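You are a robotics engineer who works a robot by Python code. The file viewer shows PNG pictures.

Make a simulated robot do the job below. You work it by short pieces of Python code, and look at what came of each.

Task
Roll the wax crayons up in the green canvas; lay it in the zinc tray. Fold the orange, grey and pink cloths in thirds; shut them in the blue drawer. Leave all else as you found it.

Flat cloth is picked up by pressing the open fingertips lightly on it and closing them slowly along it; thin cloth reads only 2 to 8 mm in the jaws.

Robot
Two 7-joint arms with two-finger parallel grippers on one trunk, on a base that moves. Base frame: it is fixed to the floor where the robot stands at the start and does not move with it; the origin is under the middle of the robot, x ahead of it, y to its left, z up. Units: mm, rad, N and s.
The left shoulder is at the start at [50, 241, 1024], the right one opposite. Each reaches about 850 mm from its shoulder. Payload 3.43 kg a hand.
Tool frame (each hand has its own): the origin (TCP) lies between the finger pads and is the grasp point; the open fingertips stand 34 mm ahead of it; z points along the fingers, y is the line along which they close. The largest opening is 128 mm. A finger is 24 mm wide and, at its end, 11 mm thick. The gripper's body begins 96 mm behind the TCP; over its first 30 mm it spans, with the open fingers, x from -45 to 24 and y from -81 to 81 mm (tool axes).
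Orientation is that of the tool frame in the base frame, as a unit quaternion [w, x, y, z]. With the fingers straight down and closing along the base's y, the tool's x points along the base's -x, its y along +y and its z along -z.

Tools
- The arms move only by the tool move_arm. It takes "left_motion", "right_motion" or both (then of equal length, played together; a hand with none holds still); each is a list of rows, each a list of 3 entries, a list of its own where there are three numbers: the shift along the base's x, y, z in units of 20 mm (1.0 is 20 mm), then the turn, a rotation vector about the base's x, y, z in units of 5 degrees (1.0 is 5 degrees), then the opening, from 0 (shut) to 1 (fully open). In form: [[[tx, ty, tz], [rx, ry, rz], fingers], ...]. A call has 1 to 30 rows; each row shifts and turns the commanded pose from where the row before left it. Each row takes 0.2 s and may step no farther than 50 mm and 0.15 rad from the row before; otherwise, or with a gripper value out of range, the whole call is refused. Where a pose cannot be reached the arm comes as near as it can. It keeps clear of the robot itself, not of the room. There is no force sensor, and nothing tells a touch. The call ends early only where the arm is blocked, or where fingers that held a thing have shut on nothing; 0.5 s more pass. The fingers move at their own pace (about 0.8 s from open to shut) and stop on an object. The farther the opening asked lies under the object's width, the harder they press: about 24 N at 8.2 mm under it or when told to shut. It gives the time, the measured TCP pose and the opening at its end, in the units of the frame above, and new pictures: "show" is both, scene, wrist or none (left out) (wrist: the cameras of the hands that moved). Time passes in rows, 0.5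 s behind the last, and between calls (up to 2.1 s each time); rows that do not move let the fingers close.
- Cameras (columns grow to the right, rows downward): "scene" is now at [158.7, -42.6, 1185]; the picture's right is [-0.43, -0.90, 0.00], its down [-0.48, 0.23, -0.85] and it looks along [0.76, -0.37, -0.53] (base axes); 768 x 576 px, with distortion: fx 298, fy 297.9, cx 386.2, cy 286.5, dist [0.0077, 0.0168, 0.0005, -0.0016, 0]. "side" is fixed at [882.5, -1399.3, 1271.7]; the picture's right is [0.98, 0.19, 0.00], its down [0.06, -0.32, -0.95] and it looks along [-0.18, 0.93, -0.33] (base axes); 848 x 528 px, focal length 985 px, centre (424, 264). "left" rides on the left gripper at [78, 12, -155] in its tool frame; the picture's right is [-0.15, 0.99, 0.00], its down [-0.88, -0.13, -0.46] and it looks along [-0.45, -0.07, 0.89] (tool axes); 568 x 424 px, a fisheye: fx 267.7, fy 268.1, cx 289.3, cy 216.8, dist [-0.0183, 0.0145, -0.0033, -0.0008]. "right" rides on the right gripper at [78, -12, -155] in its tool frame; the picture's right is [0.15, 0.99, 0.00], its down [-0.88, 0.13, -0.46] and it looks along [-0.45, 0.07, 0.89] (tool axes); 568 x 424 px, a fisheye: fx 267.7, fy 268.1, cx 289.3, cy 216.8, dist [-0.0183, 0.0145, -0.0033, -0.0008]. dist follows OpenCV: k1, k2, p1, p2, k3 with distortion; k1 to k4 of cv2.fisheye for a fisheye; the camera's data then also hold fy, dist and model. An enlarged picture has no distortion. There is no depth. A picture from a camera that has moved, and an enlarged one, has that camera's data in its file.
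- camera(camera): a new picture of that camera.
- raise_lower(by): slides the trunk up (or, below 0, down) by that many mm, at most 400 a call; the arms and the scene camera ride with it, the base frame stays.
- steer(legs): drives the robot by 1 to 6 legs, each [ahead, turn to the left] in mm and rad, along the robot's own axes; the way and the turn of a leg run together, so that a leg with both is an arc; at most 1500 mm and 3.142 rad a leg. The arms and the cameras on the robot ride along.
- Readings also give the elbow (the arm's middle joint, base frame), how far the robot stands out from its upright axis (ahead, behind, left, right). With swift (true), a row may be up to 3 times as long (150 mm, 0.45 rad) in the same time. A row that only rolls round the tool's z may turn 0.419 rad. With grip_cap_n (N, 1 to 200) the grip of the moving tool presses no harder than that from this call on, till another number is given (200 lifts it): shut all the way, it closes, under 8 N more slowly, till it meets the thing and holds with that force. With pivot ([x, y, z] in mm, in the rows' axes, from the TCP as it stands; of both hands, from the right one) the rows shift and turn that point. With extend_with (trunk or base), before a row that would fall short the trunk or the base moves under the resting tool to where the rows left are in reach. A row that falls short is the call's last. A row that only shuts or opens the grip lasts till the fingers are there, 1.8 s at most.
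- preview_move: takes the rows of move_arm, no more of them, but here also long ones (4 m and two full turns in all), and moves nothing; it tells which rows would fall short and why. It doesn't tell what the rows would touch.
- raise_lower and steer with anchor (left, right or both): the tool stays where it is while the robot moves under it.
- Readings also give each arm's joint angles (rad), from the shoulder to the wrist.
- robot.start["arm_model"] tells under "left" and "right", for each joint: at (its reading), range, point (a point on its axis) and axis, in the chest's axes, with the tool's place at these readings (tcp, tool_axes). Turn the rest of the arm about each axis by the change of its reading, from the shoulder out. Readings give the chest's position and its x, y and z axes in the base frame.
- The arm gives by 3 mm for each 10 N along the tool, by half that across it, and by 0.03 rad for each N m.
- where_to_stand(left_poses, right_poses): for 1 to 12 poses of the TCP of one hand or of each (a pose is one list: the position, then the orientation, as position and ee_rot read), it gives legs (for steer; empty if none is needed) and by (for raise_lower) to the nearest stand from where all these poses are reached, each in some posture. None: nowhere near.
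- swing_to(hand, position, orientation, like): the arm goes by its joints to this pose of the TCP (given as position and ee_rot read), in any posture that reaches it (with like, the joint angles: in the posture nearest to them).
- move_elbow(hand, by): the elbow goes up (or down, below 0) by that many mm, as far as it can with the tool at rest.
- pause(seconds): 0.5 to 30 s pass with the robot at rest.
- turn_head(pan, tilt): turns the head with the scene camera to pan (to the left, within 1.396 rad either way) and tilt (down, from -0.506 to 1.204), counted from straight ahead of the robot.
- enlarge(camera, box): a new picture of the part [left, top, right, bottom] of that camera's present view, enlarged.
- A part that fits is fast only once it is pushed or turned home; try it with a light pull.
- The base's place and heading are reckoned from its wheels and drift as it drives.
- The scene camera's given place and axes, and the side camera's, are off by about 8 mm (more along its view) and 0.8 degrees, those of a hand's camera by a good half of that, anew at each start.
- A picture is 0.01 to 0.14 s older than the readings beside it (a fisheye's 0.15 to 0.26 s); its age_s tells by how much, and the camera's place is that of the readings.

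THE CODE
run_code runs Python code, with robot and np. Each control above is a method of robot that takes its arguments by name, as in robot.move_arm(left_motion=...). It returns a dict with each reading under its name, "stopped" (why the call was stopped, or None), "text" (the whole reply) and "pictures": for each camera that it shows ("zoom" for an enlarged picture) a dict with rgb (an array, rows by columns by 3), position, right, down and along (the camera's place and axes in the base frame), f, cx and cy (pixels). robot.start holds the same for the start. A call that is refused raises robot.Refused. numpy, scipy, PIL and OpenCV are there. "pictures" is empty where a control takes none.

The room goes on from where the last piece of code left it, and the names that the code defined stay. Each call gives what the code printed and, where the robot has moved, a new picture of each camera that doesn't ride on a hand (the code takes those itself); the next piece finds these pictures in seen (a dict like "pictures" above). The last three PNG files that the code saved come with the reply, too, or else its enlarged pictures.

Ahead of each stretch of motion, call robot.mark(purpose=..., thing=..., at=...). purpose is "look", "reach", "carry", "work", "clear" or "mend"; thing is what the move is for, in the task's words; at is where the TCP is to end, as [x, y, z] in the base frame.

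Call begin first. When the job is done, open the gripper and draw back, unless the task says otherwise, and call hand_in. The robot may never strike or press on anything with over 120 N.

Request:
begin()

```text
The code runs in /workdir/runs/start0.
t: 0.0
left_position: [439.5, -32.1, 995.3]
left_ee_rot: [-0.001, -0.002, 1.0, 0.002]
left_opening: 128.0
left_joint angles: [2.105, 0.051, -1.637, 1.239, -1.052, 1.712, -1.934]
left_elbow: [318.0, 237.0, 1181.0]
right_position: [374.8, -342.1, 1024.1]
right_ee_rot: [0.0, 0.0, 1.0, 0.0]
right_opening: 128.0
right_joint angles: [-0.201, 2.257, 0.548, 1.784, -0.853, 1.658, -2.63]
right_elbow: [107.0, -474.0, 1221.0]
trunk travel left (down, up): [-195.0, 206.0]
robot x, y, heading: [-0.4, 0.4, -0.001]
stands out: [480.0, 280.0, 300.0, 550.0]
chest position: [-0.0, -0.0, 1023.7]
chest axes: [[1.0, 0.0, 0.0], [0.0, 1.0, 0.0], [0.0, 0.0, 1.0]]
head pan, tilt: [-0.449, 0.562]
at 0 s; pictures: scene, side
```

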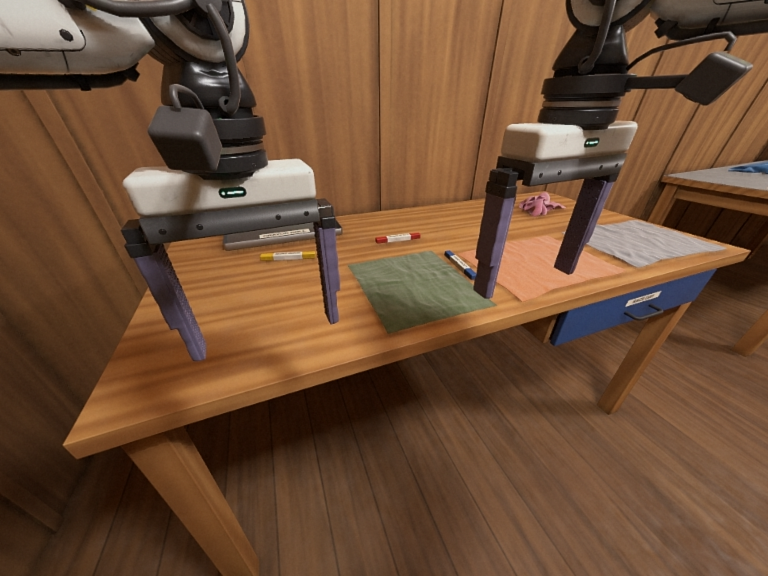

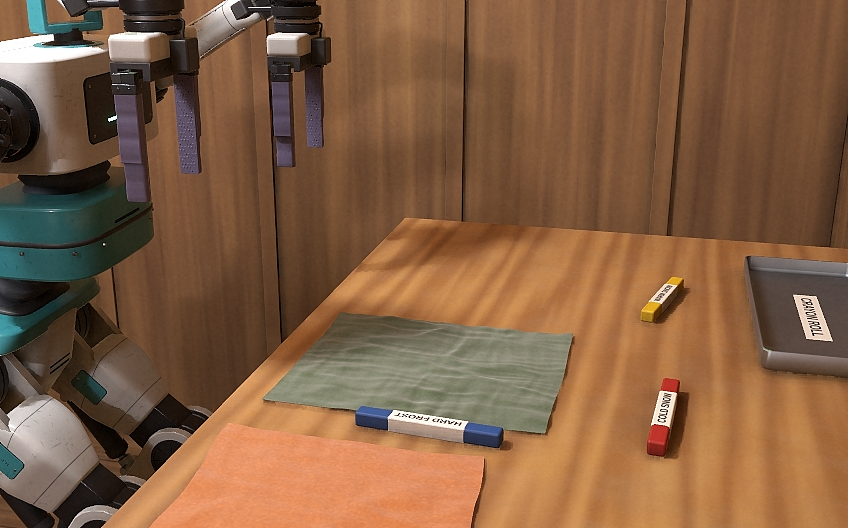

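```python
print(robot.start.keys())
print({k:v for k,v in robot.start.items() if k not in ('pictures','text')})
for k,p in robot.start['pictures'].items(): print(k,{a:b for a,b in p.items() if a!='rgb'})
import inspect
print([m for m in dir(robot) if not m.startswith('_')])
from PIL import Image
z=robot.enlarge(camera='scene',box=[200,170,520,410]); Image.fromarray(z['pictures']['zoom']['rgb']).save('a.png')
z=robot.enlarge(camera='scene',box=[480,150,768,366]); Image.fromarray(z['pictures']['zoom']['rgb']).save('b.png')
print({a:b for a,b in z['pictures']['zoom'].items() if a!='rgb'})
```

```text
dict_keys(['stopped', 'text', 't', 'left_position', 'left_ee_rot', 'left_opening', 'left_joint angles', 'left_elbow', 'right_position', 'right_ee_rot', 'right_opening', 'right_joint angles', 'right_elbow', 'trunk travel left (down, up)', 'robot x, y, heading', 'stands out', 'chest position', 'chest axes', 'head pan, tilt', 'pictures', 'arm_model'])
{'stopped': None, 't': 0.0, 'left_position': [439.5, -32.1, 995.3], 'left_ee_rot': [-0.001, -0.002, 1.0, 0.002], 'left_opening': 128.0, 'left_joint angles': [2.105, 0.051, -1.637, 1.239, -1.052, 1.712, -1.934], 'left_elbow': [318.0, 237.0, 1181.0], 'right_position': [374.8, -342.1, 1024.1], 'right_ee_rot': [0.0, 0.0, 1.0, 0.0], 'right_opening': 128.0, 'right_joint angles': [-0.201, 2.257, 0.548, 1.784, -0.853, 1.658, -2.63], 'right_elbow': [107.0, -474.0, 1221.0], 'trunk travel left (down, up)': [-195.0, 206.0], 'robot x, y, heading': [-0.4, 0.4, -0.001], 'stands out': [480.0, 280.0, 300.0, 550.0], 'chest position': [-0.0, -0.0, 1023.7], 'chest axes': [[1.0, 0.0, 0.0], [0.0, 1.0, 0.0], [0.0, 0.0, 1.0]], 'head pan, tilt': [-0.449, 0.562], 'arm_model': {'left': {'at': [2.10469, 0.05149, -1.63747, 1.23918, -1.05226, 1.71164, -1.93295],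 'range': [[-1.15192, 2.96706], [-0.40143, 2.56563], [-2.56563, 2.56563], [0.03491, 2.51327], [-2.86234, 2.86234], [-2.00713, 2.00713], [-3.00197, 3.00197]], 'point': [[50.0, 176.8, 0.0], [50.0, 241.2, 0.0], [129.9, 245.9, 47.3], [318.1, 237.1, 156.9], [367.7, 155.8, 179.8], [439.9, -33.0, 207.5], [439.8, -32.8, 152.5]], 'axis': [[0.0, -1.0, 0.0], [-0.509, 0.0, 0.8608], [-0.8596, -0.0514, -0.5083], [0.5049, 0.0665, -0.8606], [-0.3536, 0.9255, -0.1359], [0.9341, 0.3569, -0.0002], [0.0018, -0.0041, 1.0]], 'slides': [False, False, False, False, False, False, False], 'tcp': [439.5, -32.1, -28.5], 'tool_axes': [[-1.0, -0.0027, 0.0018], [-0.0027, 1.0, 0.0041], [-0.0018, 0.0041, -1.0]]}, 'right': {'at': [-0.20036, 2.25671, 0.54751, 1.78442, -0.85399, 1.65806, -2.63091], 'range': [[-1.15192, 2.96706], [-0.40143, 2.56563], [-2.56563, 2.56563], [0.03491, 2.51327], [-2.86234, 2.86234], [-2.00713, 2.00713], [-3.00197, 3.00197]], 'point': [[50.0, -176.7, 0.0], [50.0, -241.1, 0.0], [61.7, -313.1, 57.7], [107.4, -474.4, 196.9], [197.2, -441.5, 218.5], [374.6, -342.2, 236.4], [374.6, -342.2, 181.4]], 'axis': [[0.0, -1.0, 0.0], [-0.98, 0.0, 0.1991], [0.1261, -0.7738, 0.6208], [-0.3786, 0.5408, 0.7511], [0.8693, 0.4864, 0.088], [-0.4883, 0.8727, 0.0002], [0.0007, 0.0006, -1.0]], 'slides': [False, False, False, False, False, False, False], 'tcp': [374.7, -342.1, 0.4], 'tool_axes': [[-1.0, 0.0006, -0.0007], [0.0006, 1.0, 0.0006], [0.0007, 0.0006, -1.0]]}}}
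scene {'position': array([ 158.7,  -42.6, 1185. ]), 'right': array([-0.4333, -0.9013,  0.    ]), 'down': array([-0.4801,  0.2308, -0.8463]), 'along': array([ 0.7627, -0.3667, -0.5327]), 'f': 298.0, 'cx': 386.2, 'cy': 286.5, 'fy': 297.9, 'dist': array([ 0.0077,  0.0168,  0.0005, -0.0016,  0.    ]), 'model': 'radial', 'age_s': 0.114}
right {'position': array([ 297.5, -353.4, 1179.5]), 'right': array([-1.468e-01,  9.892e-01, -1.000e-04]), 'down': array([0.8798, 0.1306, 0.4571]), 'along': array([ 0.4521,  0.067 , -0.8894]), 'f': 267.7, 'cx': 289.3, 'cy': 216.8, 'fy': 268.1, 'dist': array([-0.0183,  0.0145, -0.0033, -0.0008]), 'model': 'fisheye', 'age_s': 0.211}
left {'position': array([ 361.4,  -20.6, 1151.4]), 'right': array([0.1428, 0.9897, 0.0033]), 'down': array([ 0.8815, -0.1288,  0.4543]), 'along': array([ 0.4501, -0.062 , -0.8908]), 'f': 267.7, 'cx': 289.3, 'cy': 216.8, 'fy': 268.1, 'dist': array([-0.0183,  0.0145, -0.0033, -0.0008]), 'model': 'fisheye', 'age_s': 0.202}
side {'position': array([  882.5, -1399.3,  1271.7]), 'right': array([0.9823, 0.1871, 0.    ]), 'down': array([ 0.061 , -0.3202, -0.9454]), 'along': array([-0.1769,  0.9287, -0.3259]), 'f': 985.3, 'cx': 424.0, 'cy': 264.0, 'age_s': 0.08}
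['Refused', 'start']
{'position': array([ 158.7,  -42.6, 1185. ]), 'right': array([-0.4333, -0.9013,  0.    ]), 'down': array([-0.4801,  0.2308, -0.8463]), 'along': array([ 0.7627, -0.3667, -0.5327]), 'f': 795.9, 'cx': -229.5, 'cy': 363.8, 'age_s': 0.114}
at 0 s; pictures: a.png, b.png
```

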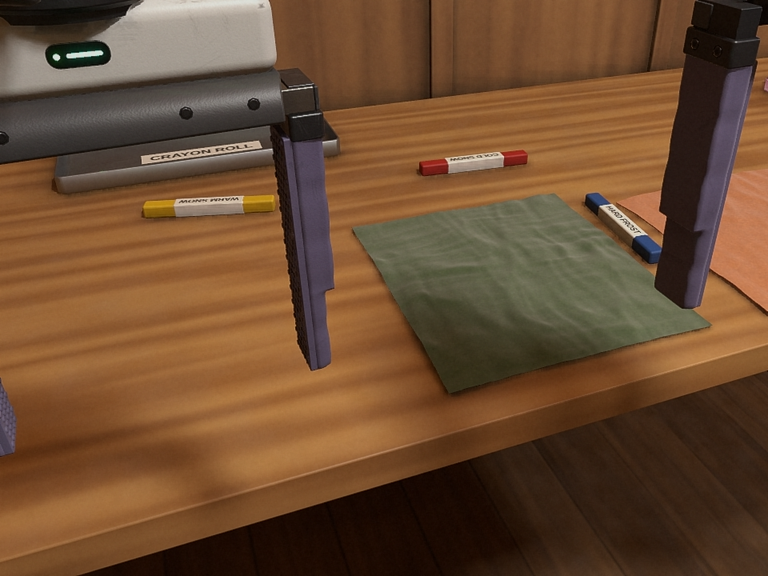

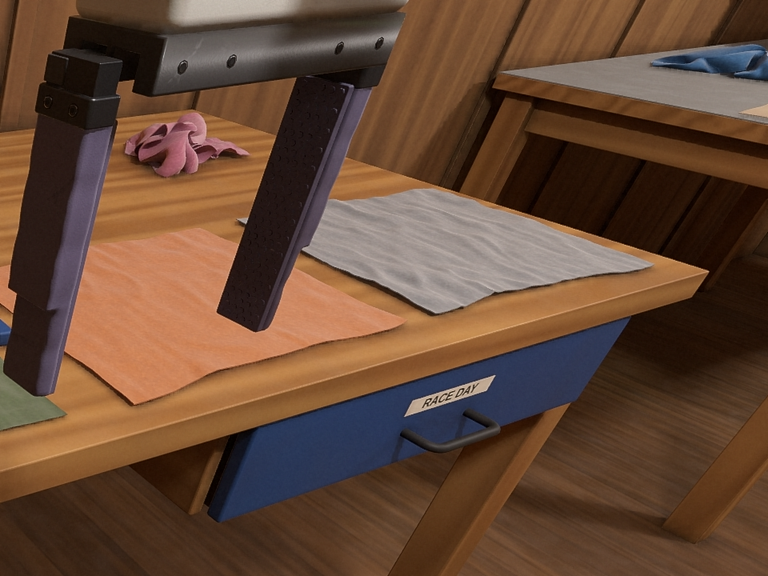

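```python
def sv(p,n): Image.fromarray(p['rgb']).save(n)
S0=robot.start['pictures']
sv(S0['left'],'a.png'); sv(S0['right'],'b.png')
z=robot.enlarge(camera='side',box=[560,220,848,490]); sv(z['pictures']['zoom'],'c.png')
```

```text
at 0 s; pictures: a.png, b.png, c.png
```

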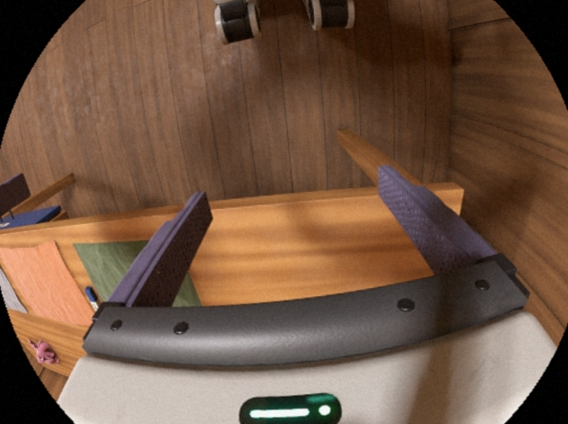

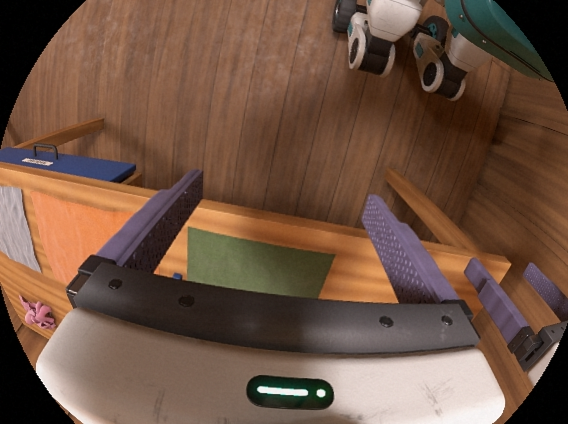

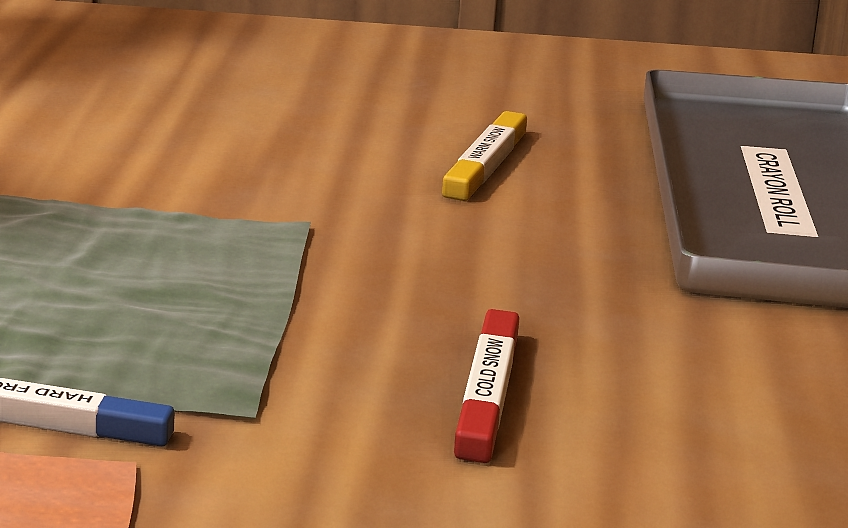

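```python
import cv2
from scipy.spatial.transform import Rotation as Rot
np.set_printoptions(precision=1,suppress=True,linewidth=160)
def KK(p): return np.array([[p['f'],0,p['cx']],[0,p.get('fy',p['f']),p['cy']],[0,0,1.]])
def CR(p): return np.stack([p['right'],p['down'],p['along']],1)
def ray(p,u):
    u=np.array(u,float).reshape(-1,1,2)
    if p.get('model')=='fisheye': n=cv2.fisheye.undistortPoints(u,KK(p),np.array(p['dist'],float))
    elif 'dist' in p: n=cv2.undistortPoints(u,KK(p),np.array(p['dist'],float))
    else: n=cv2.undistortPoints(u,KK(p),None)
    n=n.reshape(-1,2); d=np.c_[n,np.ones(len(n))]@CR(p).T
    return d/np.linalg.norm(d,axis=1,keepdims=True)
def onz(p,u,z):
    d=ray(p,u); o=np.array(p['position']); r=o+d*((z-o[2])/d[:,2])[:,None]
    return r if len(r)>1 else r[0]
def proj(p,X):
    X=np.array(X,float).reshape(-1,3); c=(X-p['position'])@CR(p)
    if p.get('model')=='fisheye':
        r=np.hypot(c[:,0],c[:,1]); th=np.arctan2(r,c[:,2]); k=p['dist']
        td=th*(1+k[0]*th**2+k[1]*th**4+k[2]*th**6+k[3]*th**8)
        u=np.c_[p['f']*td*c[:,0]/r+p['cx'],p['fy']*td*c[:,1]/r+p['cy']]
    else:
        u=cv2.projectPoints(c.reshape(-1,1,3),np.zeros(3),np.zeros(3),KK(p),np.array(p.get('dist',np.zeros(5)),float))[0].reshape(-1,2)
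    return u
def tri(*obs):
    A=np.zeros((3,3));b=np.zeros(3);L=[]
    for p,u in obs:
        d=ray(p,u)[0];M=np.eye(3)-np.outer(d,d);A+=M;b+=M@p['position'];L.append((M,p['position']))
    X=np.linalg.solve(A,b); return X,np.array([np.linalg.norm(M@(X-o)) for M,o in L])
za=robot.enlarge(camera='scene',box=[200,170,520,410])['pictures']['zoom']
zb=robot.enlarge(camera='scene',box=[480,150,768,366])['pictures']['zoom']
sd=S0['side'];sc=S0['scene'];rc=S0['right'];lc=S0['left']
print('green near-left',tri((za,(448,393)),(sd,(340,313)),(rc,(335,255))))
print('green near-right',tri((za,(711,325)),(sd,(263,399)),(rc,(188,227))))
print('green far-left',tri((za,(352,227)),(sd,(573,334))))
print('green far-right',tri((za,(554,193)),(sd,(546,433))))
print('table NL',tri((sc,(63,445)),(sd,(405,218)),(lc,(463,188))))
print('orange NL',tri((zb,(133,404)),(sd,(221,426))))
print('orange FL',tri((za,(617,202)),(sd,(485,458))))
```

```text
green near-left (array([ 553.9, -236.8,  794.6]), array([4.2, 7.4, 4.1]))
green near-right (array([ 538. , -498.4,  793.7]), array([1.8, 2.9, 2.6]))
green far-left (array([ 855.4, -262.2,  797. ]), array([4., 4.]))
green far-right (array([ 839.4, -523. ,  795.8]), array([1.1, 1.1]))
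table NL (array([538.8, 240.1, 790.4]), array([13.4,  9.9, 12.9]))
orange NL (array([ 520.3, -564. ,  794.2]), array([5.7, 5.7]))
orange FL (array([ 786.2, -580.5,  794.6]), array([1.1, 1.1]))
at 0 s; pictures: 005_zoom.png, 006_zoom.png
```

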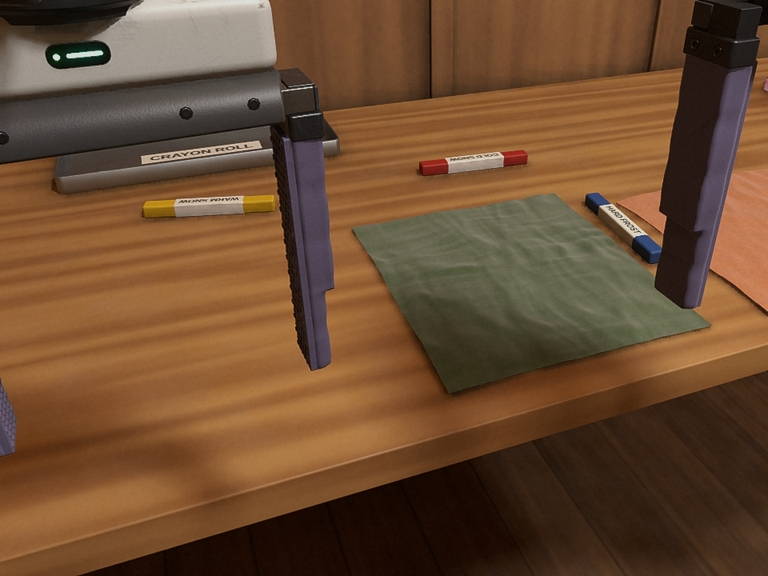

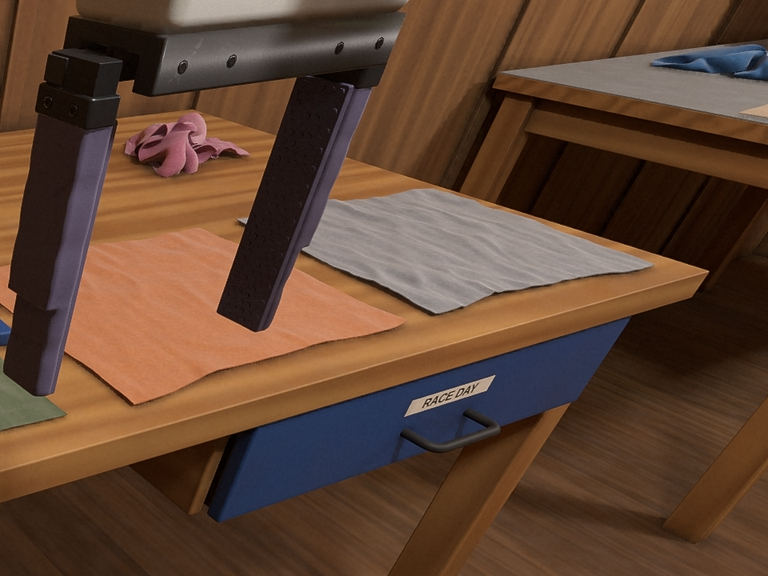

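```python
from PIL import ImageDraw
def top(p,x0,x1,y0,y1,z=794,s=1.0,grid=50,name=None,pts=None):
    # picture: up = +x, left = +y
    xs=np.arange(x1,x0,-1/s);ys=np.arange(y1,y0,-1/s)
    Y,X=np.meshgrid(ys,xs);P=np.c_[X.ravel(),Y.ravel(),np.full(X.size,z)]
    c=(P-p['position'])@CR(p)
    if p.get('model')=='fisheye': u=proj(p,P)
    else:
        xn=c[:,0]/c[:,2];yn=c[:,1]/c[:,2];k=p.get('dist',np.zeros(5));r2=xn*xn+yn*yn
        rad=1+k[0]*r2+k[1]*r2**2+k[4]*r2**3
        u=np.c_[p['f']*(xn*rad+2*k[2]*xn*yn+k[3]*(r2+2*xn*xn))+p['cx'],p.get('fy',p['f'])*(yn*rad+k[2]*(r2+2*yn*yn)+2*k[3]*xn*yn)+p['cy']]
        u[c[:,2]<=0]=-1
    u=u.reshape(*X.shape,2).astype(np.float32)
    im=Image.fromarray(cv2.remap(p['rgb'],u[...,0],u[...,1],cv2.INTER_CUBIC))
    d=ImageDraw.Draw(im,'RGBA')
    if grid:
        for x in range(int(np.ceil(x0/grid)*grid),int(x1),grid):
            v=(x1-x)*s;d.line([(0,v),(im.width,v)],fill=(255,255,255,60));d.text((2,v),str(x),fill=(255,255,0))
        for y in range(int(np.ceil(y0/grid)*grid),int(y1),grid):
            v=(y1-y)*s;d.line([(v,0),(v,im.height)],fill=(255,255,255,60));d.text((v+1,2),str(y),fill=(255,255,0))
    if pts is not None:
        for q in pts:
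            a,b=(y1-q[1])*s,(x1-q[0])*s; d.ellipse([a-3,b-3,a+3,b+3],outline=(255,0,0))
    if name: im.save(name)
    return im
top(sc,400,1400,-1500,300,s=0.7,grid=100,name='a.png')
top(sd,450,1300,-800,300,s=1,name='b.png')
top(zb,400,1400,-1500,-450,s=1,name='c.png')
```

```text
at 0 s; pictures: a.png, b.png, c.png
```

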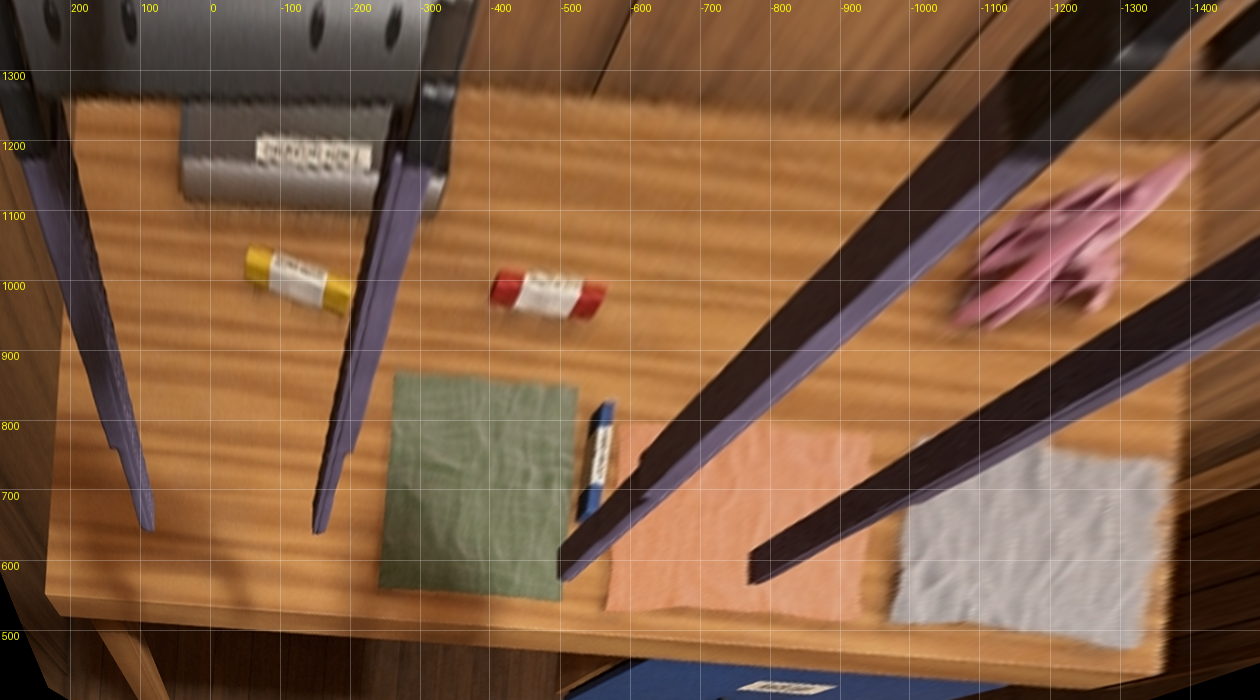

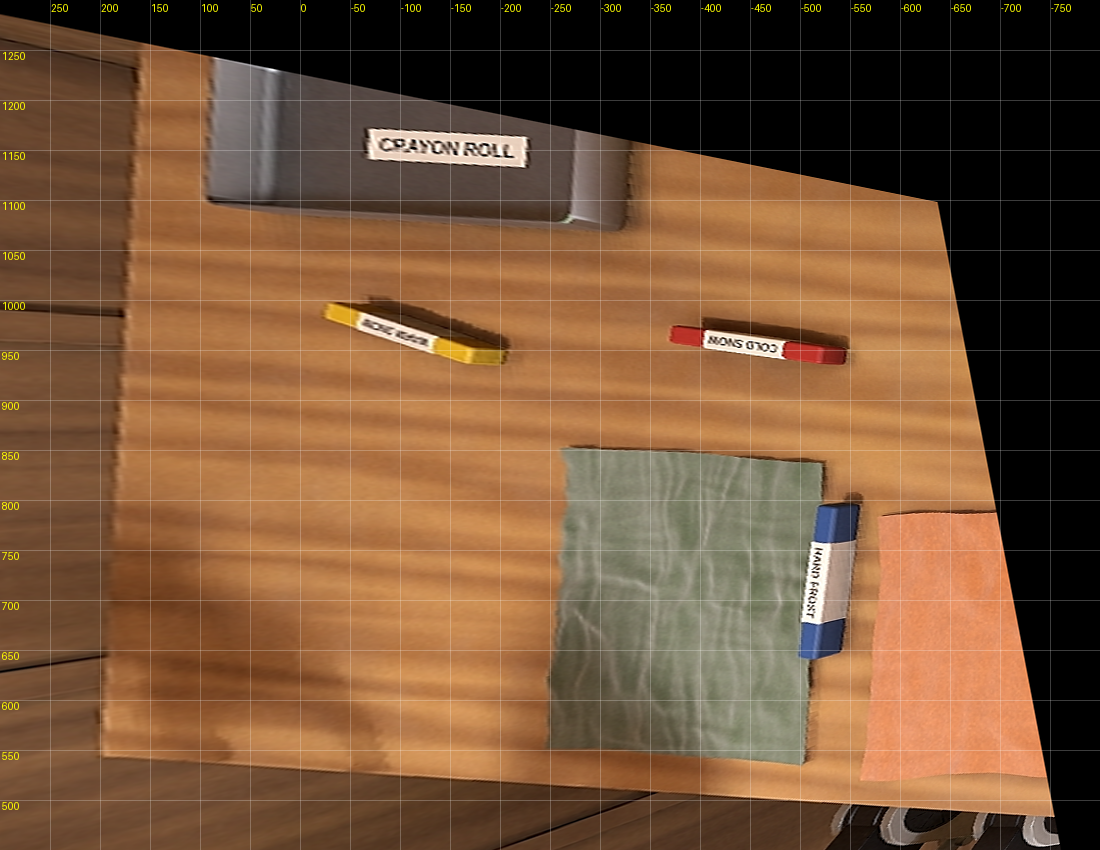

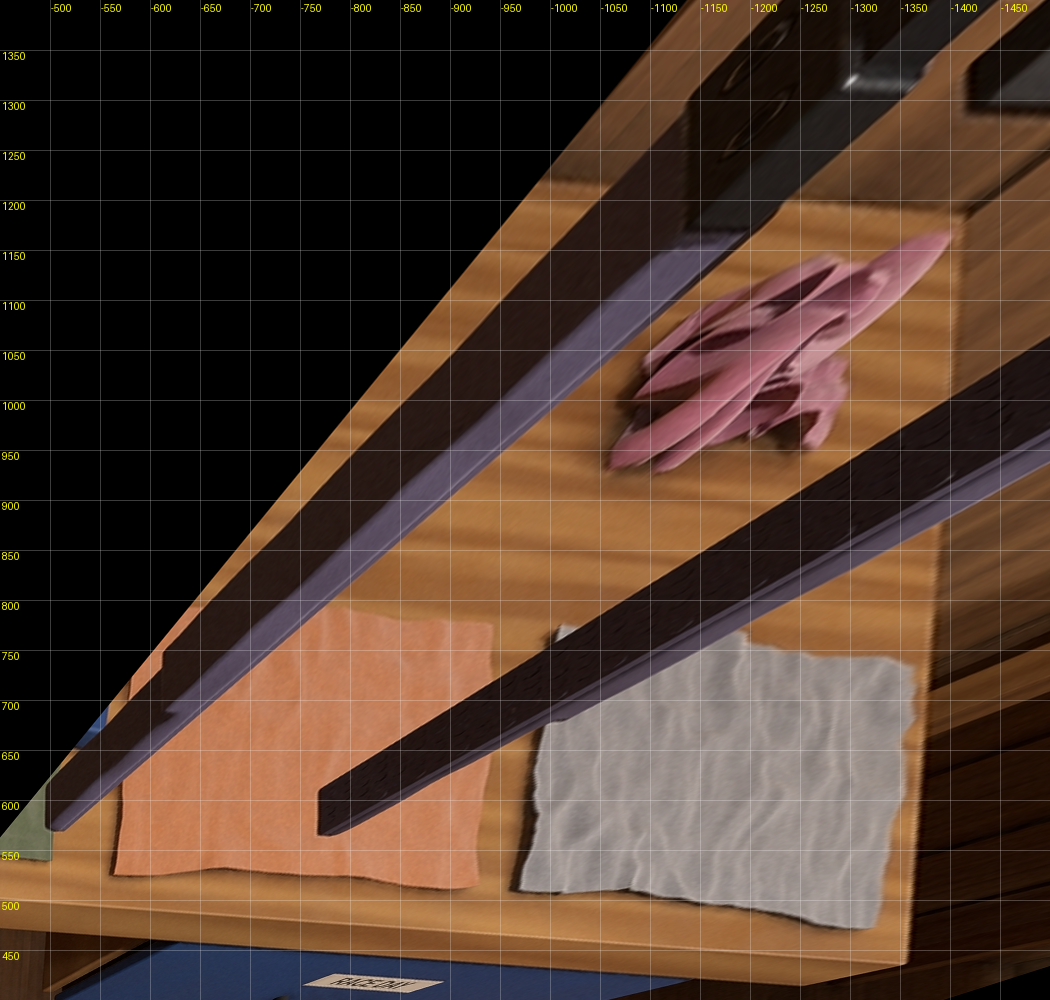

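```python
robot.mark(purpose='look',thing='blue drawer and cloths',at=[374.8,-342.1,1024.1])
r=robot.turn_head(pan=-1.05,tilt=0.6)
print(r['text'])
S1=r['pictures']['scene']
```

```text
t: 1.4
left_position: [439.4, -32.1, 995.3]
left_ee_rot: [-0.001, -0.002, 1.0, 0.002]
left_opening: 128.0
left_joint angles: [2.105, 0.051, -1.637, 1.239, -1.052, 1.712, -1.934]
left_elbow: [318.0, 237.0, 1181.0]
right_position: [374.8, -342.1, 1024.2]
right_ee_rot: [0.0, 0.0, 1.0, 0.0]
right_opening: 128.0
right_joint angles: [-0.201, 2.257, 0.548, 1.784, -0.853, 1.658, -2.63]
right_elbow: [107.0, -474.0, 1221.0]
trunk travel left (down, up): [-195.0, 206.0]
robot x, y, heading: [-0.4, 0.4, -0.001]
stands out: [480.0, 280.0, 300.0, 550.0]
chest position: [-0.0, -0.0, 1023.7]
chest axes: [[1.0, 0.0, 0.0], [0.0, 1.0, 0.0], [0.0, 0.0, 1.0]]
head pan, tilt: [-1.052, 0.602]
at 1 s; pictures: scene, side
```

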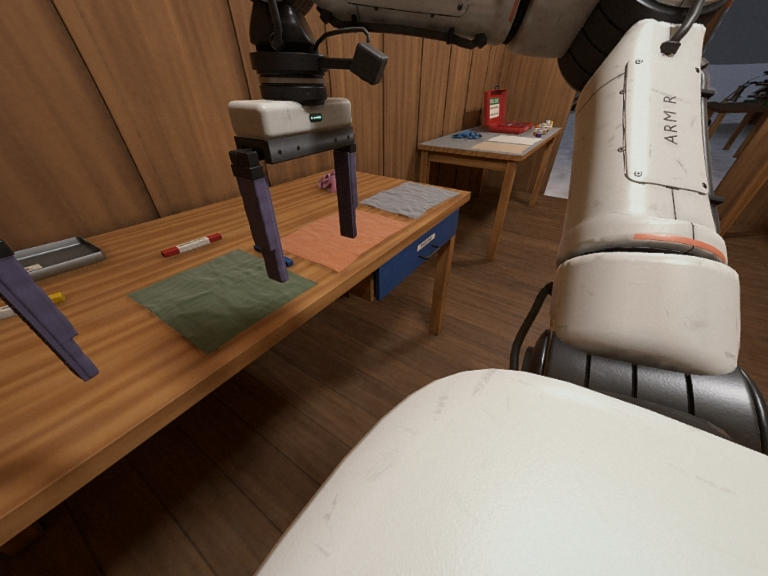

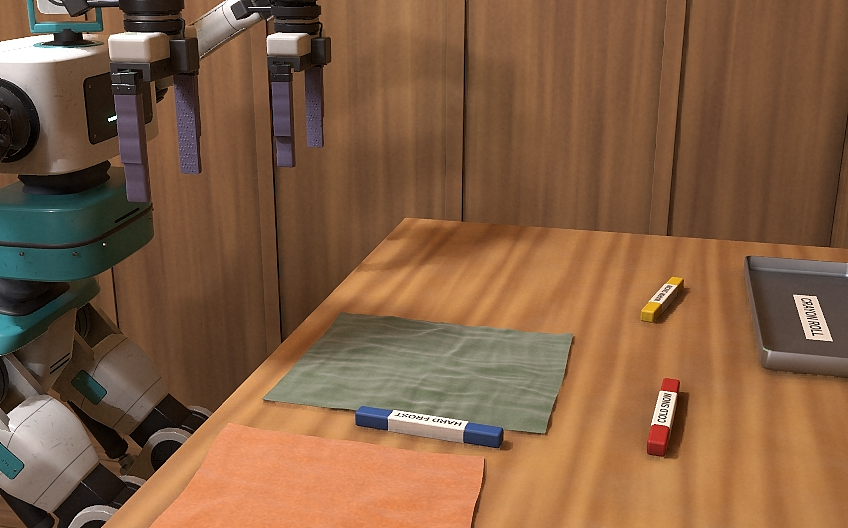

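```python
z=robot.enlarge(camera='scene',box=[410,70,570,190])['pictures']['zoom']; sv(z,'a.png')
z=robot.enlarge(camera='scene',box=[0,190,240,370])['pictures']['zoom']; sv(z,'b.png'); ztray=z
z=robot.enlarge(camera='scene',box=[290,160,490,350])['pictures']['zoom']; sv(z,'c.png'); zdr=z
AM=robot.start['arm_model']
def fk(h,q,full=False):
    m=AM[h];R=np.eye(3);t=np.zeros(3);pts=[]
    for i in range(7):
        a=np.array(m['axis'][i]);a=a/np.linalg.norm(a);p=np.array(m['point'][i])
        pts.append(R@p+t)
        Ri=Rot.from_rotvec(a*(q[i]-m['at'][i])).as_matrix()
        t=R@(p-Ri@p)+t;R=R@Ri
    P=R@np.array(m['tcp'])+t;T=R@np.array(m['tool_axes']).T
    return (P,T,np.array(pts)) if full else (P,T)
print(fk('left',AM['left']['at']))
print(fk('left',[0]*7,True));print(fk('right',[0]*7,True))
```

```text
(array([439.5, -32.1, -28.5]), array([[-1., -0., -0.],
       [-0.,  1.,  0.],
       [ 0.,  0., -1.]]))
(array([  50.3,  240.9, -845.9]), array([[-1.,  0.,  0.],
       [ 0.,  1., -0.],
       [-0., -0., -1.]]), array([[  50. ,  176.8,    0. ],
       [  50. ,  241.2,    0. ],
       [  50.1,  241.1,  -93. ],
       [  70.1,  241. , -310. ],
       [  50.2,  241. , -405.9],
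       [  50.2,  241. , -609.9],
       [  50.2,  241. , -664.9]]))
(array([  49.9, -241.2, -846. ]), array([[-1.,  0., -0.],
       [ 0.,  1., -0.],
       [ 0., -0., -1.]]), array([[  50. , -176.7,    0. ],
       [  50. , -241.1,    0. ],
       [  50. , -241.1,  -93. ],
       [  70. , -241.1, -310. ],
       [  49.9, -241.1, -406. ],
       [  49.9, -241.1, -610. ],
       [  50. , -241.1, -665. ]]))
at 1 s; pictures: a.png, b.png, c.png
```

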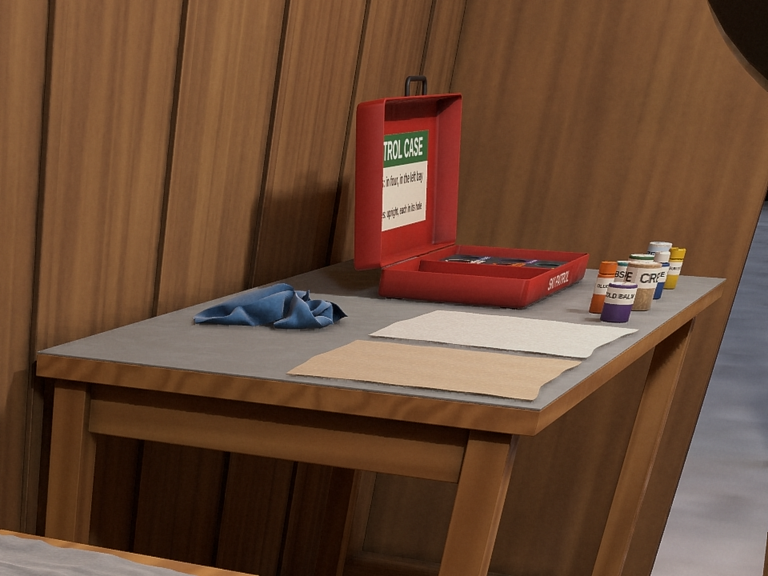

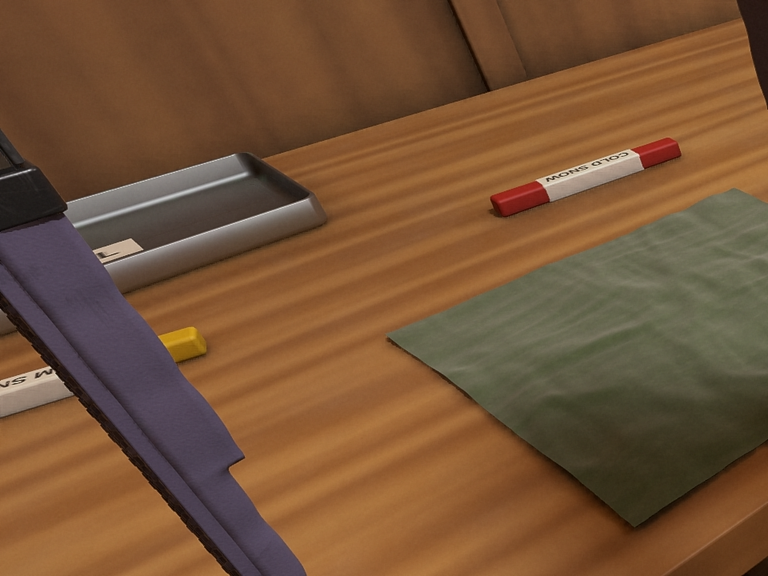

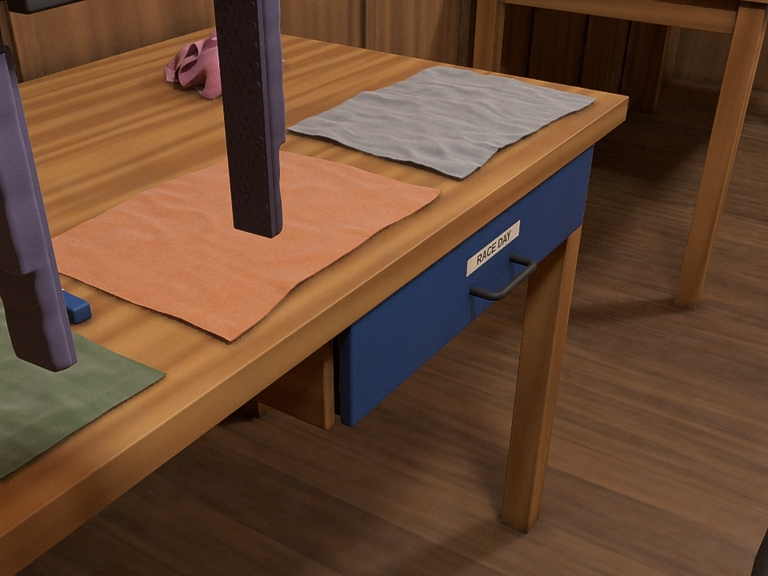

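```python
def onplane(p,u,n,d):
    r=ray(p,u);o=np.array(p['position']);n=np.array(n,float)
    x=o+r*((d-o@n)/(r@n))[:,None]; return x if len(x)>1 else x[0]
z=robot.enlarge(camera='side',box=[0,0,424,528])['pictures']['zoom']; sv(z,'a.png')
for y in (0,-100,100): print('pelvis front',y,onplane(sd,[(153,205),(153,243),(153,100)],[0,1,0],y))
for y in (-230,230): print('knee',y,onplane(sd,[(95,490),(180,425),(100,290),(215,420)],[0,1,0],y))
zs=robot.enlarge(camera='side',box=[560,220,848,490])['pictures']['zoom']
zbl=robot.enlarge(camera='side',box=[330,360,530,485])['pictures']['zoom'];sv(zbl,'b.png')
zre=robot.enlarge(camera='side',box=[580,360,780,485])['pictures']['zoom'];sv(zre,'c.png')
print('tray',onz(ztray,[(325,222)],794),onz(ztray,[(308,196),(243,152)],816), onz(za,[(62,195),(338,155)],794))
print('tray side',onz(zs,[(682,290)],794),onz(zs,[(684,255),(648,72)],816))
n=np.array([np.cos(np.radians(-3.9)),np.sin(np.radians(-3.9)),0]);d=n@np.array([520,-200,0])
print('table edge d',d, onz(zdr,[(628,96)],794)@n)
for dd in (10,25,40): print('drawer',dd,onplane(zdr,[(352,426),(349,328),(584,222),(594,146),(473,291),(513,258)],n,d+dd))
```

```text
pelvis front 0 [[ 178.9    0.   851.3]
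 [ 172.8    0.   787.8]
 [ 194.9    0.  1018.3]]
pelvis front -100 [[ 229.2 -100.   881.4]
 [ 223.5 -100.   822.3]
 [ 244.1 -100.  1036.4]]
pelvis front 100 [[ 128.6  100.   821.3]
 [ 122.1  100.   753.2]
 [ 145.8  100.  1000.1]]
knee -230 [[ 158.4 -230.   471.2]
 [ 304.7 -230.   595. ]
 [ 204.  -230.   794. ]
 [ 358.6 -230.   608.3]]
knee 230 [[-126.4  230.   156.3]
 [  77.3  230.   328.8]
 [ -63.   230.   606. ]
 [ 152.5  230.   347.4]]
tray [1088.4 -323.9  794. ] [[1094.8 -324.6  816. ]
 [1241.1 -336.3  816. ]] [[1108.5   36.7  794. ]
 [1082.8 -318.8  794. ]]
tray side [1070.5 -323.7  794. ] [[1069.3 -323.4  816. ]
 [1087.4   17.8  816. ]]
table edge d 532.3988831275644 531.3005646239253
drawer 10 [[  495.6  -704.4   630.4]
 [  495.8  -702.    746.4]
 [  455.2 -1297.6   627.9]
 [  455.4 -1294.    743. ]
 [  478.7  -953.5   670.8]
 [  471.5 -1058.2   669.8]]
drawer 25 [[  509.2  -726.6   610.7]
 [  509.3  -724.1   730.8]
 [  467.3 -1341.1   608.1]
 [  467.5 -1337.3   727.3]
 [  491.6  -984.6   652.5]
 [  484.2 -1093.1   651.5]]
drawer 40 [[  522.7  -748.8   590.9]
 [  522.9  -746.2   715.3]
 [  479.3 -1384.5   588.3]
 [  479.6 -1380.6   711.6]
 [  504.5 -1015.8   634.2]
 [  496.8 -1127.9   633.2]]
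at 1 s; pictures: a.png, b.png, c.png
```

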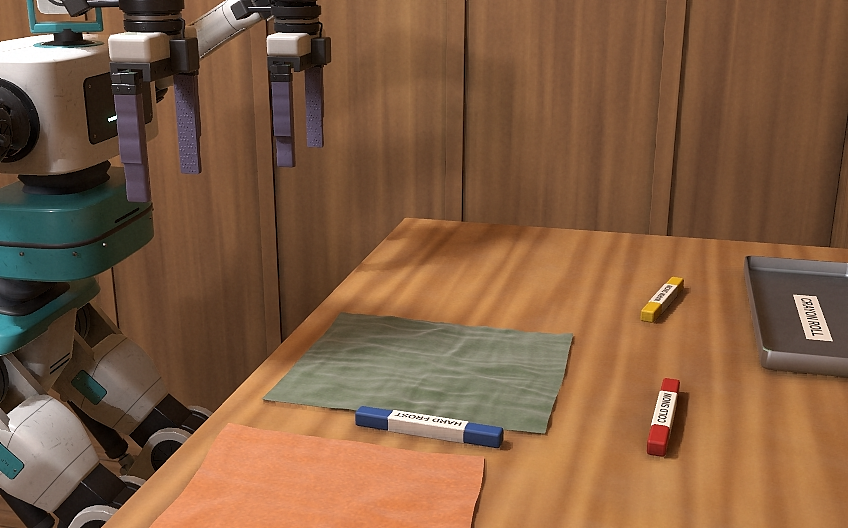

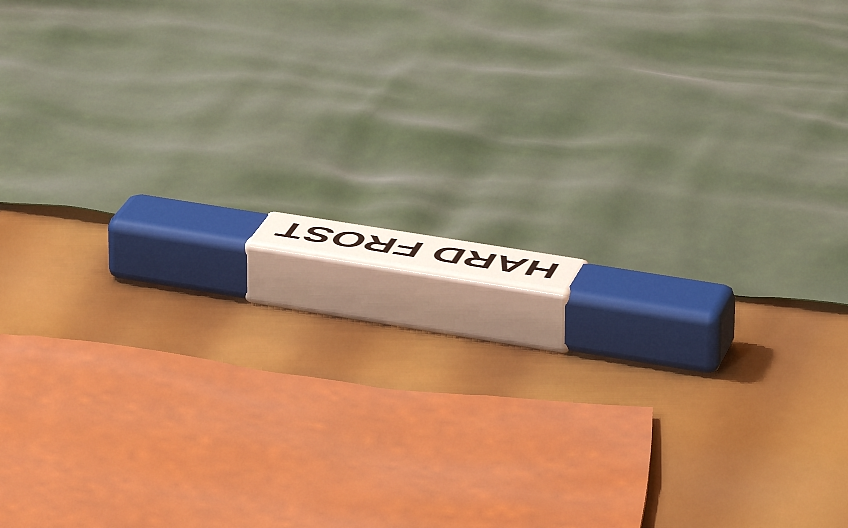

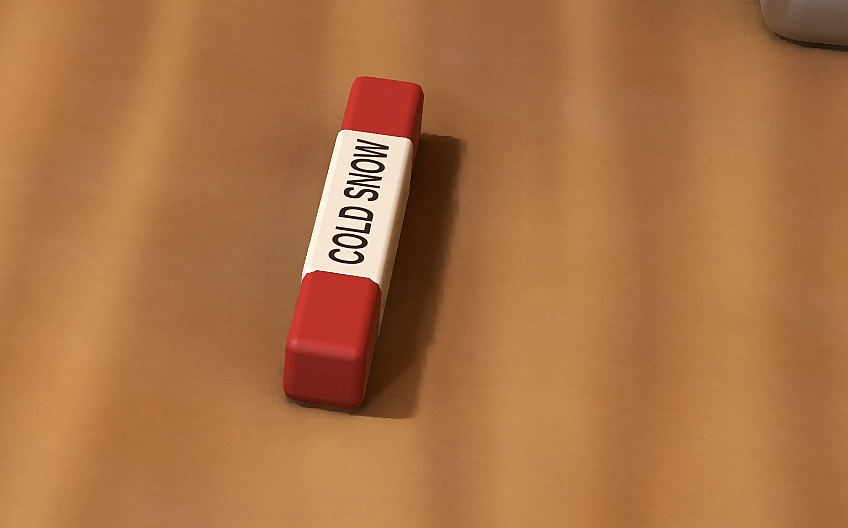

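```python
z=robot.enlarge(camera='side',box=[0,150,300,528])['pictures']['zoom']; sv(z,'a.png')
z=robot.enlarge(camera='side',box=[60,0,360,220])['pictures']['zoom']; sv(z,'b.png'); zg=z
im=Image.fromarray(sd['rgb']);d=ImageDraw.Draw(im)
def dots(d,p,X,c='cyan'):
    for u in proj(p,X): d.ellipse([u[0]-2,u[1]-2,u[0]+2,u[1]+2],outline=c)
dots(d,sd,[[0,0,z] for z in range(0,1300,100)]);dots(d,sd,[[100,0,z] for z in range(0,1300,100)],'yellow');dots(d,sd,[[200,0,z] for z in range(0,1300,100)],'red')
dots(d,sd,[[439.5,-32+s*64,961] for s in (-1,1)]+[[374.8,-342+s*64,990] for s in (-1,1)],'lime')
im.save('c.png')
def q2R(q): return Rot.from_quat([q[1],q[2],q[3],q[0]]).as_matrix()
def R2q(R):
    q=Rot.from_matrix(R).as_quat(); return [float(q[3]),float(q[0]),float(q[1]),float(q[2])]
print(robot.where_to_stand(left_poses=[[1150,-150,840,0,0,1,0]],right_poses=[])['text'] if False else '')
```

```text
at 1 s; pictures: a.png, b.png, c.png
```

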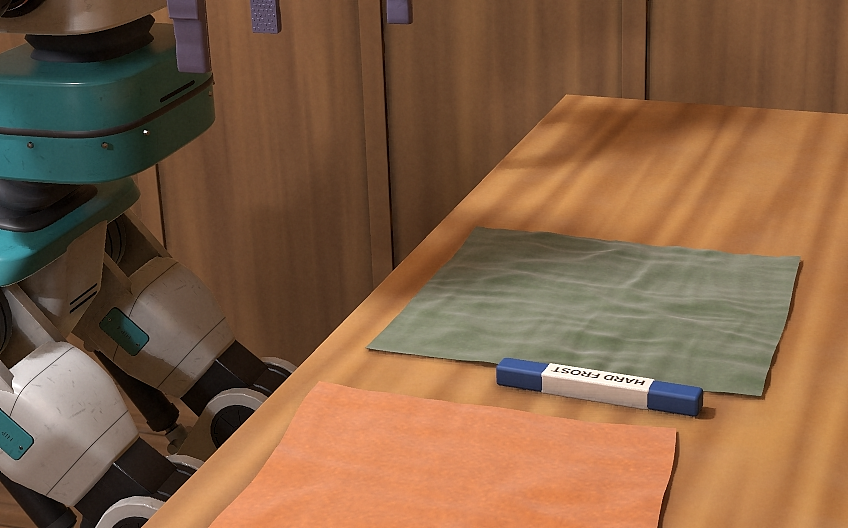

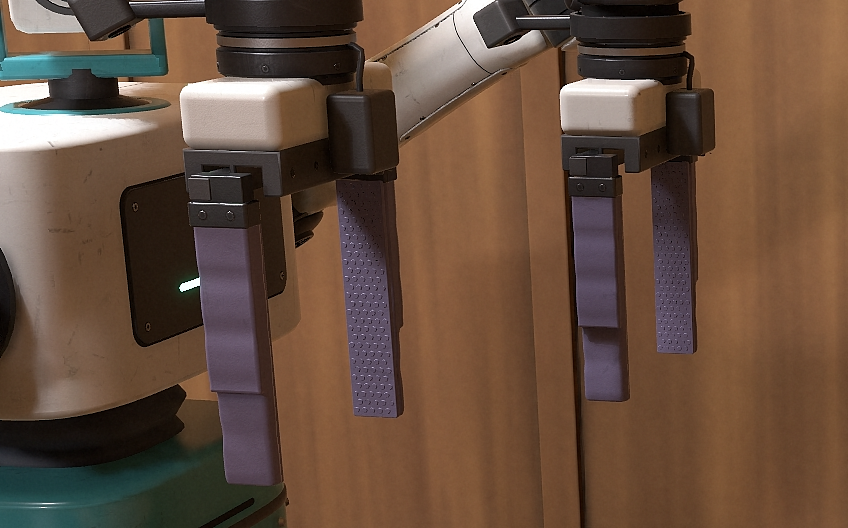

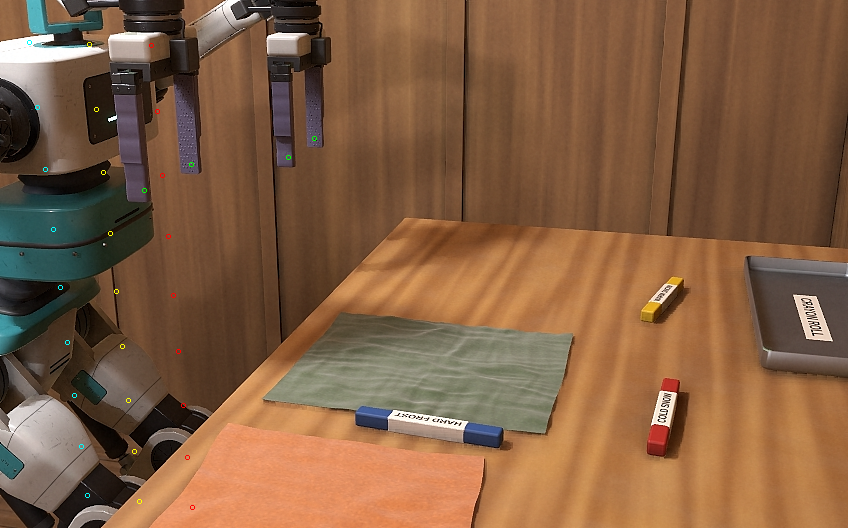

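```python
from scipy.spatial.transform import Slerp
from scipy.optimize import least_squares
R0=np.diag([-1.,1,-1])
def Rz(a): return Rot.from_euler('z',a,degrees=True).as_matrix()
def Ry(a): return Rot.from_euler('y',a,degrees=True).as_matrix()
def Rx(a): return Rot.from_euler('x',a,degrees=True).as_matrix()
def ik(h,P,R,q0,w=2.0):
    lo,hi=np.array(AM[h]['range']).T
    def f(q):
        p,T=fk(h,q); return np.r_[p-P,200*Rot.from_matrix(T@R.T).as_rotvec(),w*(q-q0)]
    s=least_squares(f,np.clip(q0,lo+.021,hi-.021),bounds=(lo+.02,hi-.02),max_nfev=60)
    return s.x,np.linalg.norm(s.fun[:6])
def ikpath(h,q,P,R,n=8):
    p0,T0=fk(h,q);sl=Slerp([0,1],Rot.from_matrix([T0,R]));q=np.array(q,float)
    for t in np.linspace(0,1,n+1)[1:]: q,e=ik(h,p0+(np.array(P)-p0)*t,sl(t).as_matrix(),q)
    return q,e
np.set_printoptions(precision=2)
st=r
def prev1(h,P,R):
    p0=np.array(st[h+'_position']);T0=q2R(st[h+'_ee_rot'])
    rows=[[list((np.array(P)-p0)/20),list(np.degrees(Rot.from_matrix(R@T0.T).as_rotvec())/5),0.3]]
    return robot.preview_move(**{h+'_motion':rows})['text']
for h,s in (('left',1),('right',-1)):
    for yaw in (90,-90):
        for P in ([280,s*80-30,840-130],[560,s*80-30,840-130]):
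            q,e=ikpath(h,AM[h]['at'],np.array(P)-[0,0,1023.7],Rz(yaw)@R0)
            print(h,yaw,P,q,round(e,1),fk(h,q,True)[2][3]); print('   ',prev1(h,P,Rz(yaw)@R0))
print('left wall',onz(lc,[(450,150),(452,60)],0))
```

```text
left 90 [280, 50, 710] [ 1.95  0.18 -2.19  2.21 -1.56  0.92  0.34] 0.0 [339.83 281.63 104.28]
    every row is in reach
left 90 [560, 50, 710] [ 1.67  0.09 -2.07  1.03 -1.21  1.21 -0.72] 0.0 [359.74 250.91  21.81]
    every row is in reach
left -90 [280, 50, 710] [ 1.66  0.34 -1.94  2.21 -1.71  1.25 -2.83] 0.0 [348.17 326.18  19.57]
    every row is in reach
left -90 [560, 50, 710] [ 2.    0.02 -2.52  1.63 -1.57  0.59 -2.98] 86.1 [338.84 234.51 114.19]
    left hand would fall short: row 1 (row 1: joint 7 at its end (1 is at the shoulder); short by 124.0 mm and 0.611 rad; another posture of the arm reaches the last pose; with extend_with the robot looks for a place from which the rows are in reach)
right 90 [280, -110, 710] [-1.13  2.55  0.83  2.41 -1.7   0.89 -2.98] 30.7 [ 295.46 -402.86  100.38]
    right hand would fall short: row 1 (row 1: joint 1, 2 at its end (1 is at the shoulder); short by 39.0 mm and 0.14 rad; another posture of the arm reaches the last pose; with extend_with the robot looks for a place from which the rows are in reach)
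right 90 [560, -110, 710] [-1.13  2.55  0.72  1.97 -1.97  0.6  -2.98] 121.4 [ 295.32 -404.19   98.57]
    right hand would fall short: row 1 (row 1: joint 1, 7 at its end (1 is at the shoulder); short by 216.0 mm and 0.803 rad; another posture of the arm reaches the last pose; with extend_with the robot looks for a place from which the rows are in reach)
right -90 [280, -110, 710] [-1.13  2.55  0.83  2.4  -1.68  0.89  0.14] 30.6 [ 295.46 -402.85  100.39]
    right hand would fall short: row 1 (row 1: joint 1, 2 at its end (1 is at the shoulder); short by 39.0 mm and 0.14 rad; another posture of the arm reaches the last pose; with extend_with the robot looks for a place from which the rows are in reach)
right -90 [560, -110, 710] [-1.13  2.55  0.79  1.74 -1.28  0.73 -0.64] 96.0 [ 295.43 -403.34   99.69]
    right hand would fall short: row 1 (row 1: joint 1, 2 at its end (1 is at the shoulder); short by 138.0 mm and 0.506 rad; another posture of the arm reaches the last pose; with extend_with the robot looks for a place from which the rows are in reach)
left wall [[690.79 740.89   0.  ]
 [243.17 765.17   0.  ]]
at 1 s; pictures: scene, side
```

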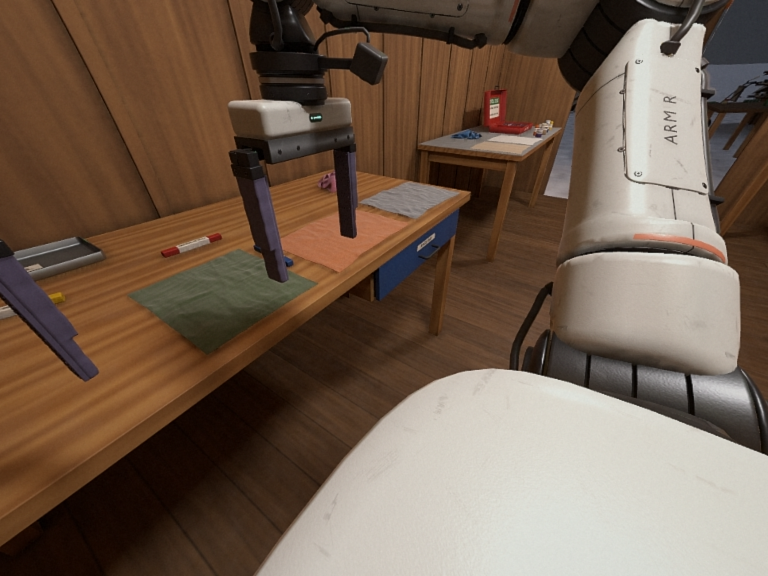

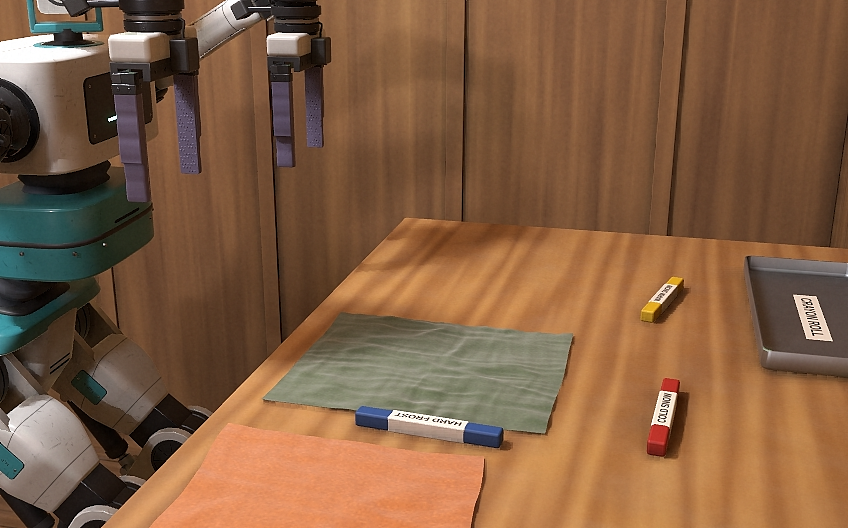

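```python
def mark(p,t,at): robot.mark(purpose=p,thing=t,at=[float(round(a,1)) for a in at])
mark('reach','wax crayons',[720,-350,1125])
r=robot.raise_lower(by=130)
r=robot.turn_head(pan=0,tilt=0.72)
r=robot.steer(legs=[[0,-0.836],[428,0],[0,0.768]])
print(r['text']); st=r
```

```text
t: 12.2
left_position: [725.9, -386.2, 1125.3]
left_ee_rot: [-0.001, 0.034, 0.999, 0.002]
left_opening: 128.0
left_joint angles: [2.105, 0.051, -1.637, 1.237, -1.052, 1.712, -1.934]
left_elbow: [624.0, -109.0, 1310.0]
right_position: [639.1, -690.9, 1154.0]
right_ee_rot: [0.0, 0.036, 0.999, 0.0]
right_opening: 128.0
right_joint angles: [-0.202, 2.257, 0.548, 1.784, -0.853, 1.658, -2.63]
right_elbow: [363.0, -804.0, 1350.0]
trunk travel left (down, up): [-325.0, 76.0]
robot x, y, heading: [290.9, -321.7, -0.078]
stands out: [480.0, 280.0, 300.0, 550.0]
chest position: [289.6, -322.8, 1153.5]
chest axes: [[0.9974, -0.0715, -0.0001], [0.0715, 0.9974, -0.0002], [0.0001, 0.0002, 1.0]]
head pan, tilt: [-0.002, 0.723]
at 12 s; pictures: scene, side
```

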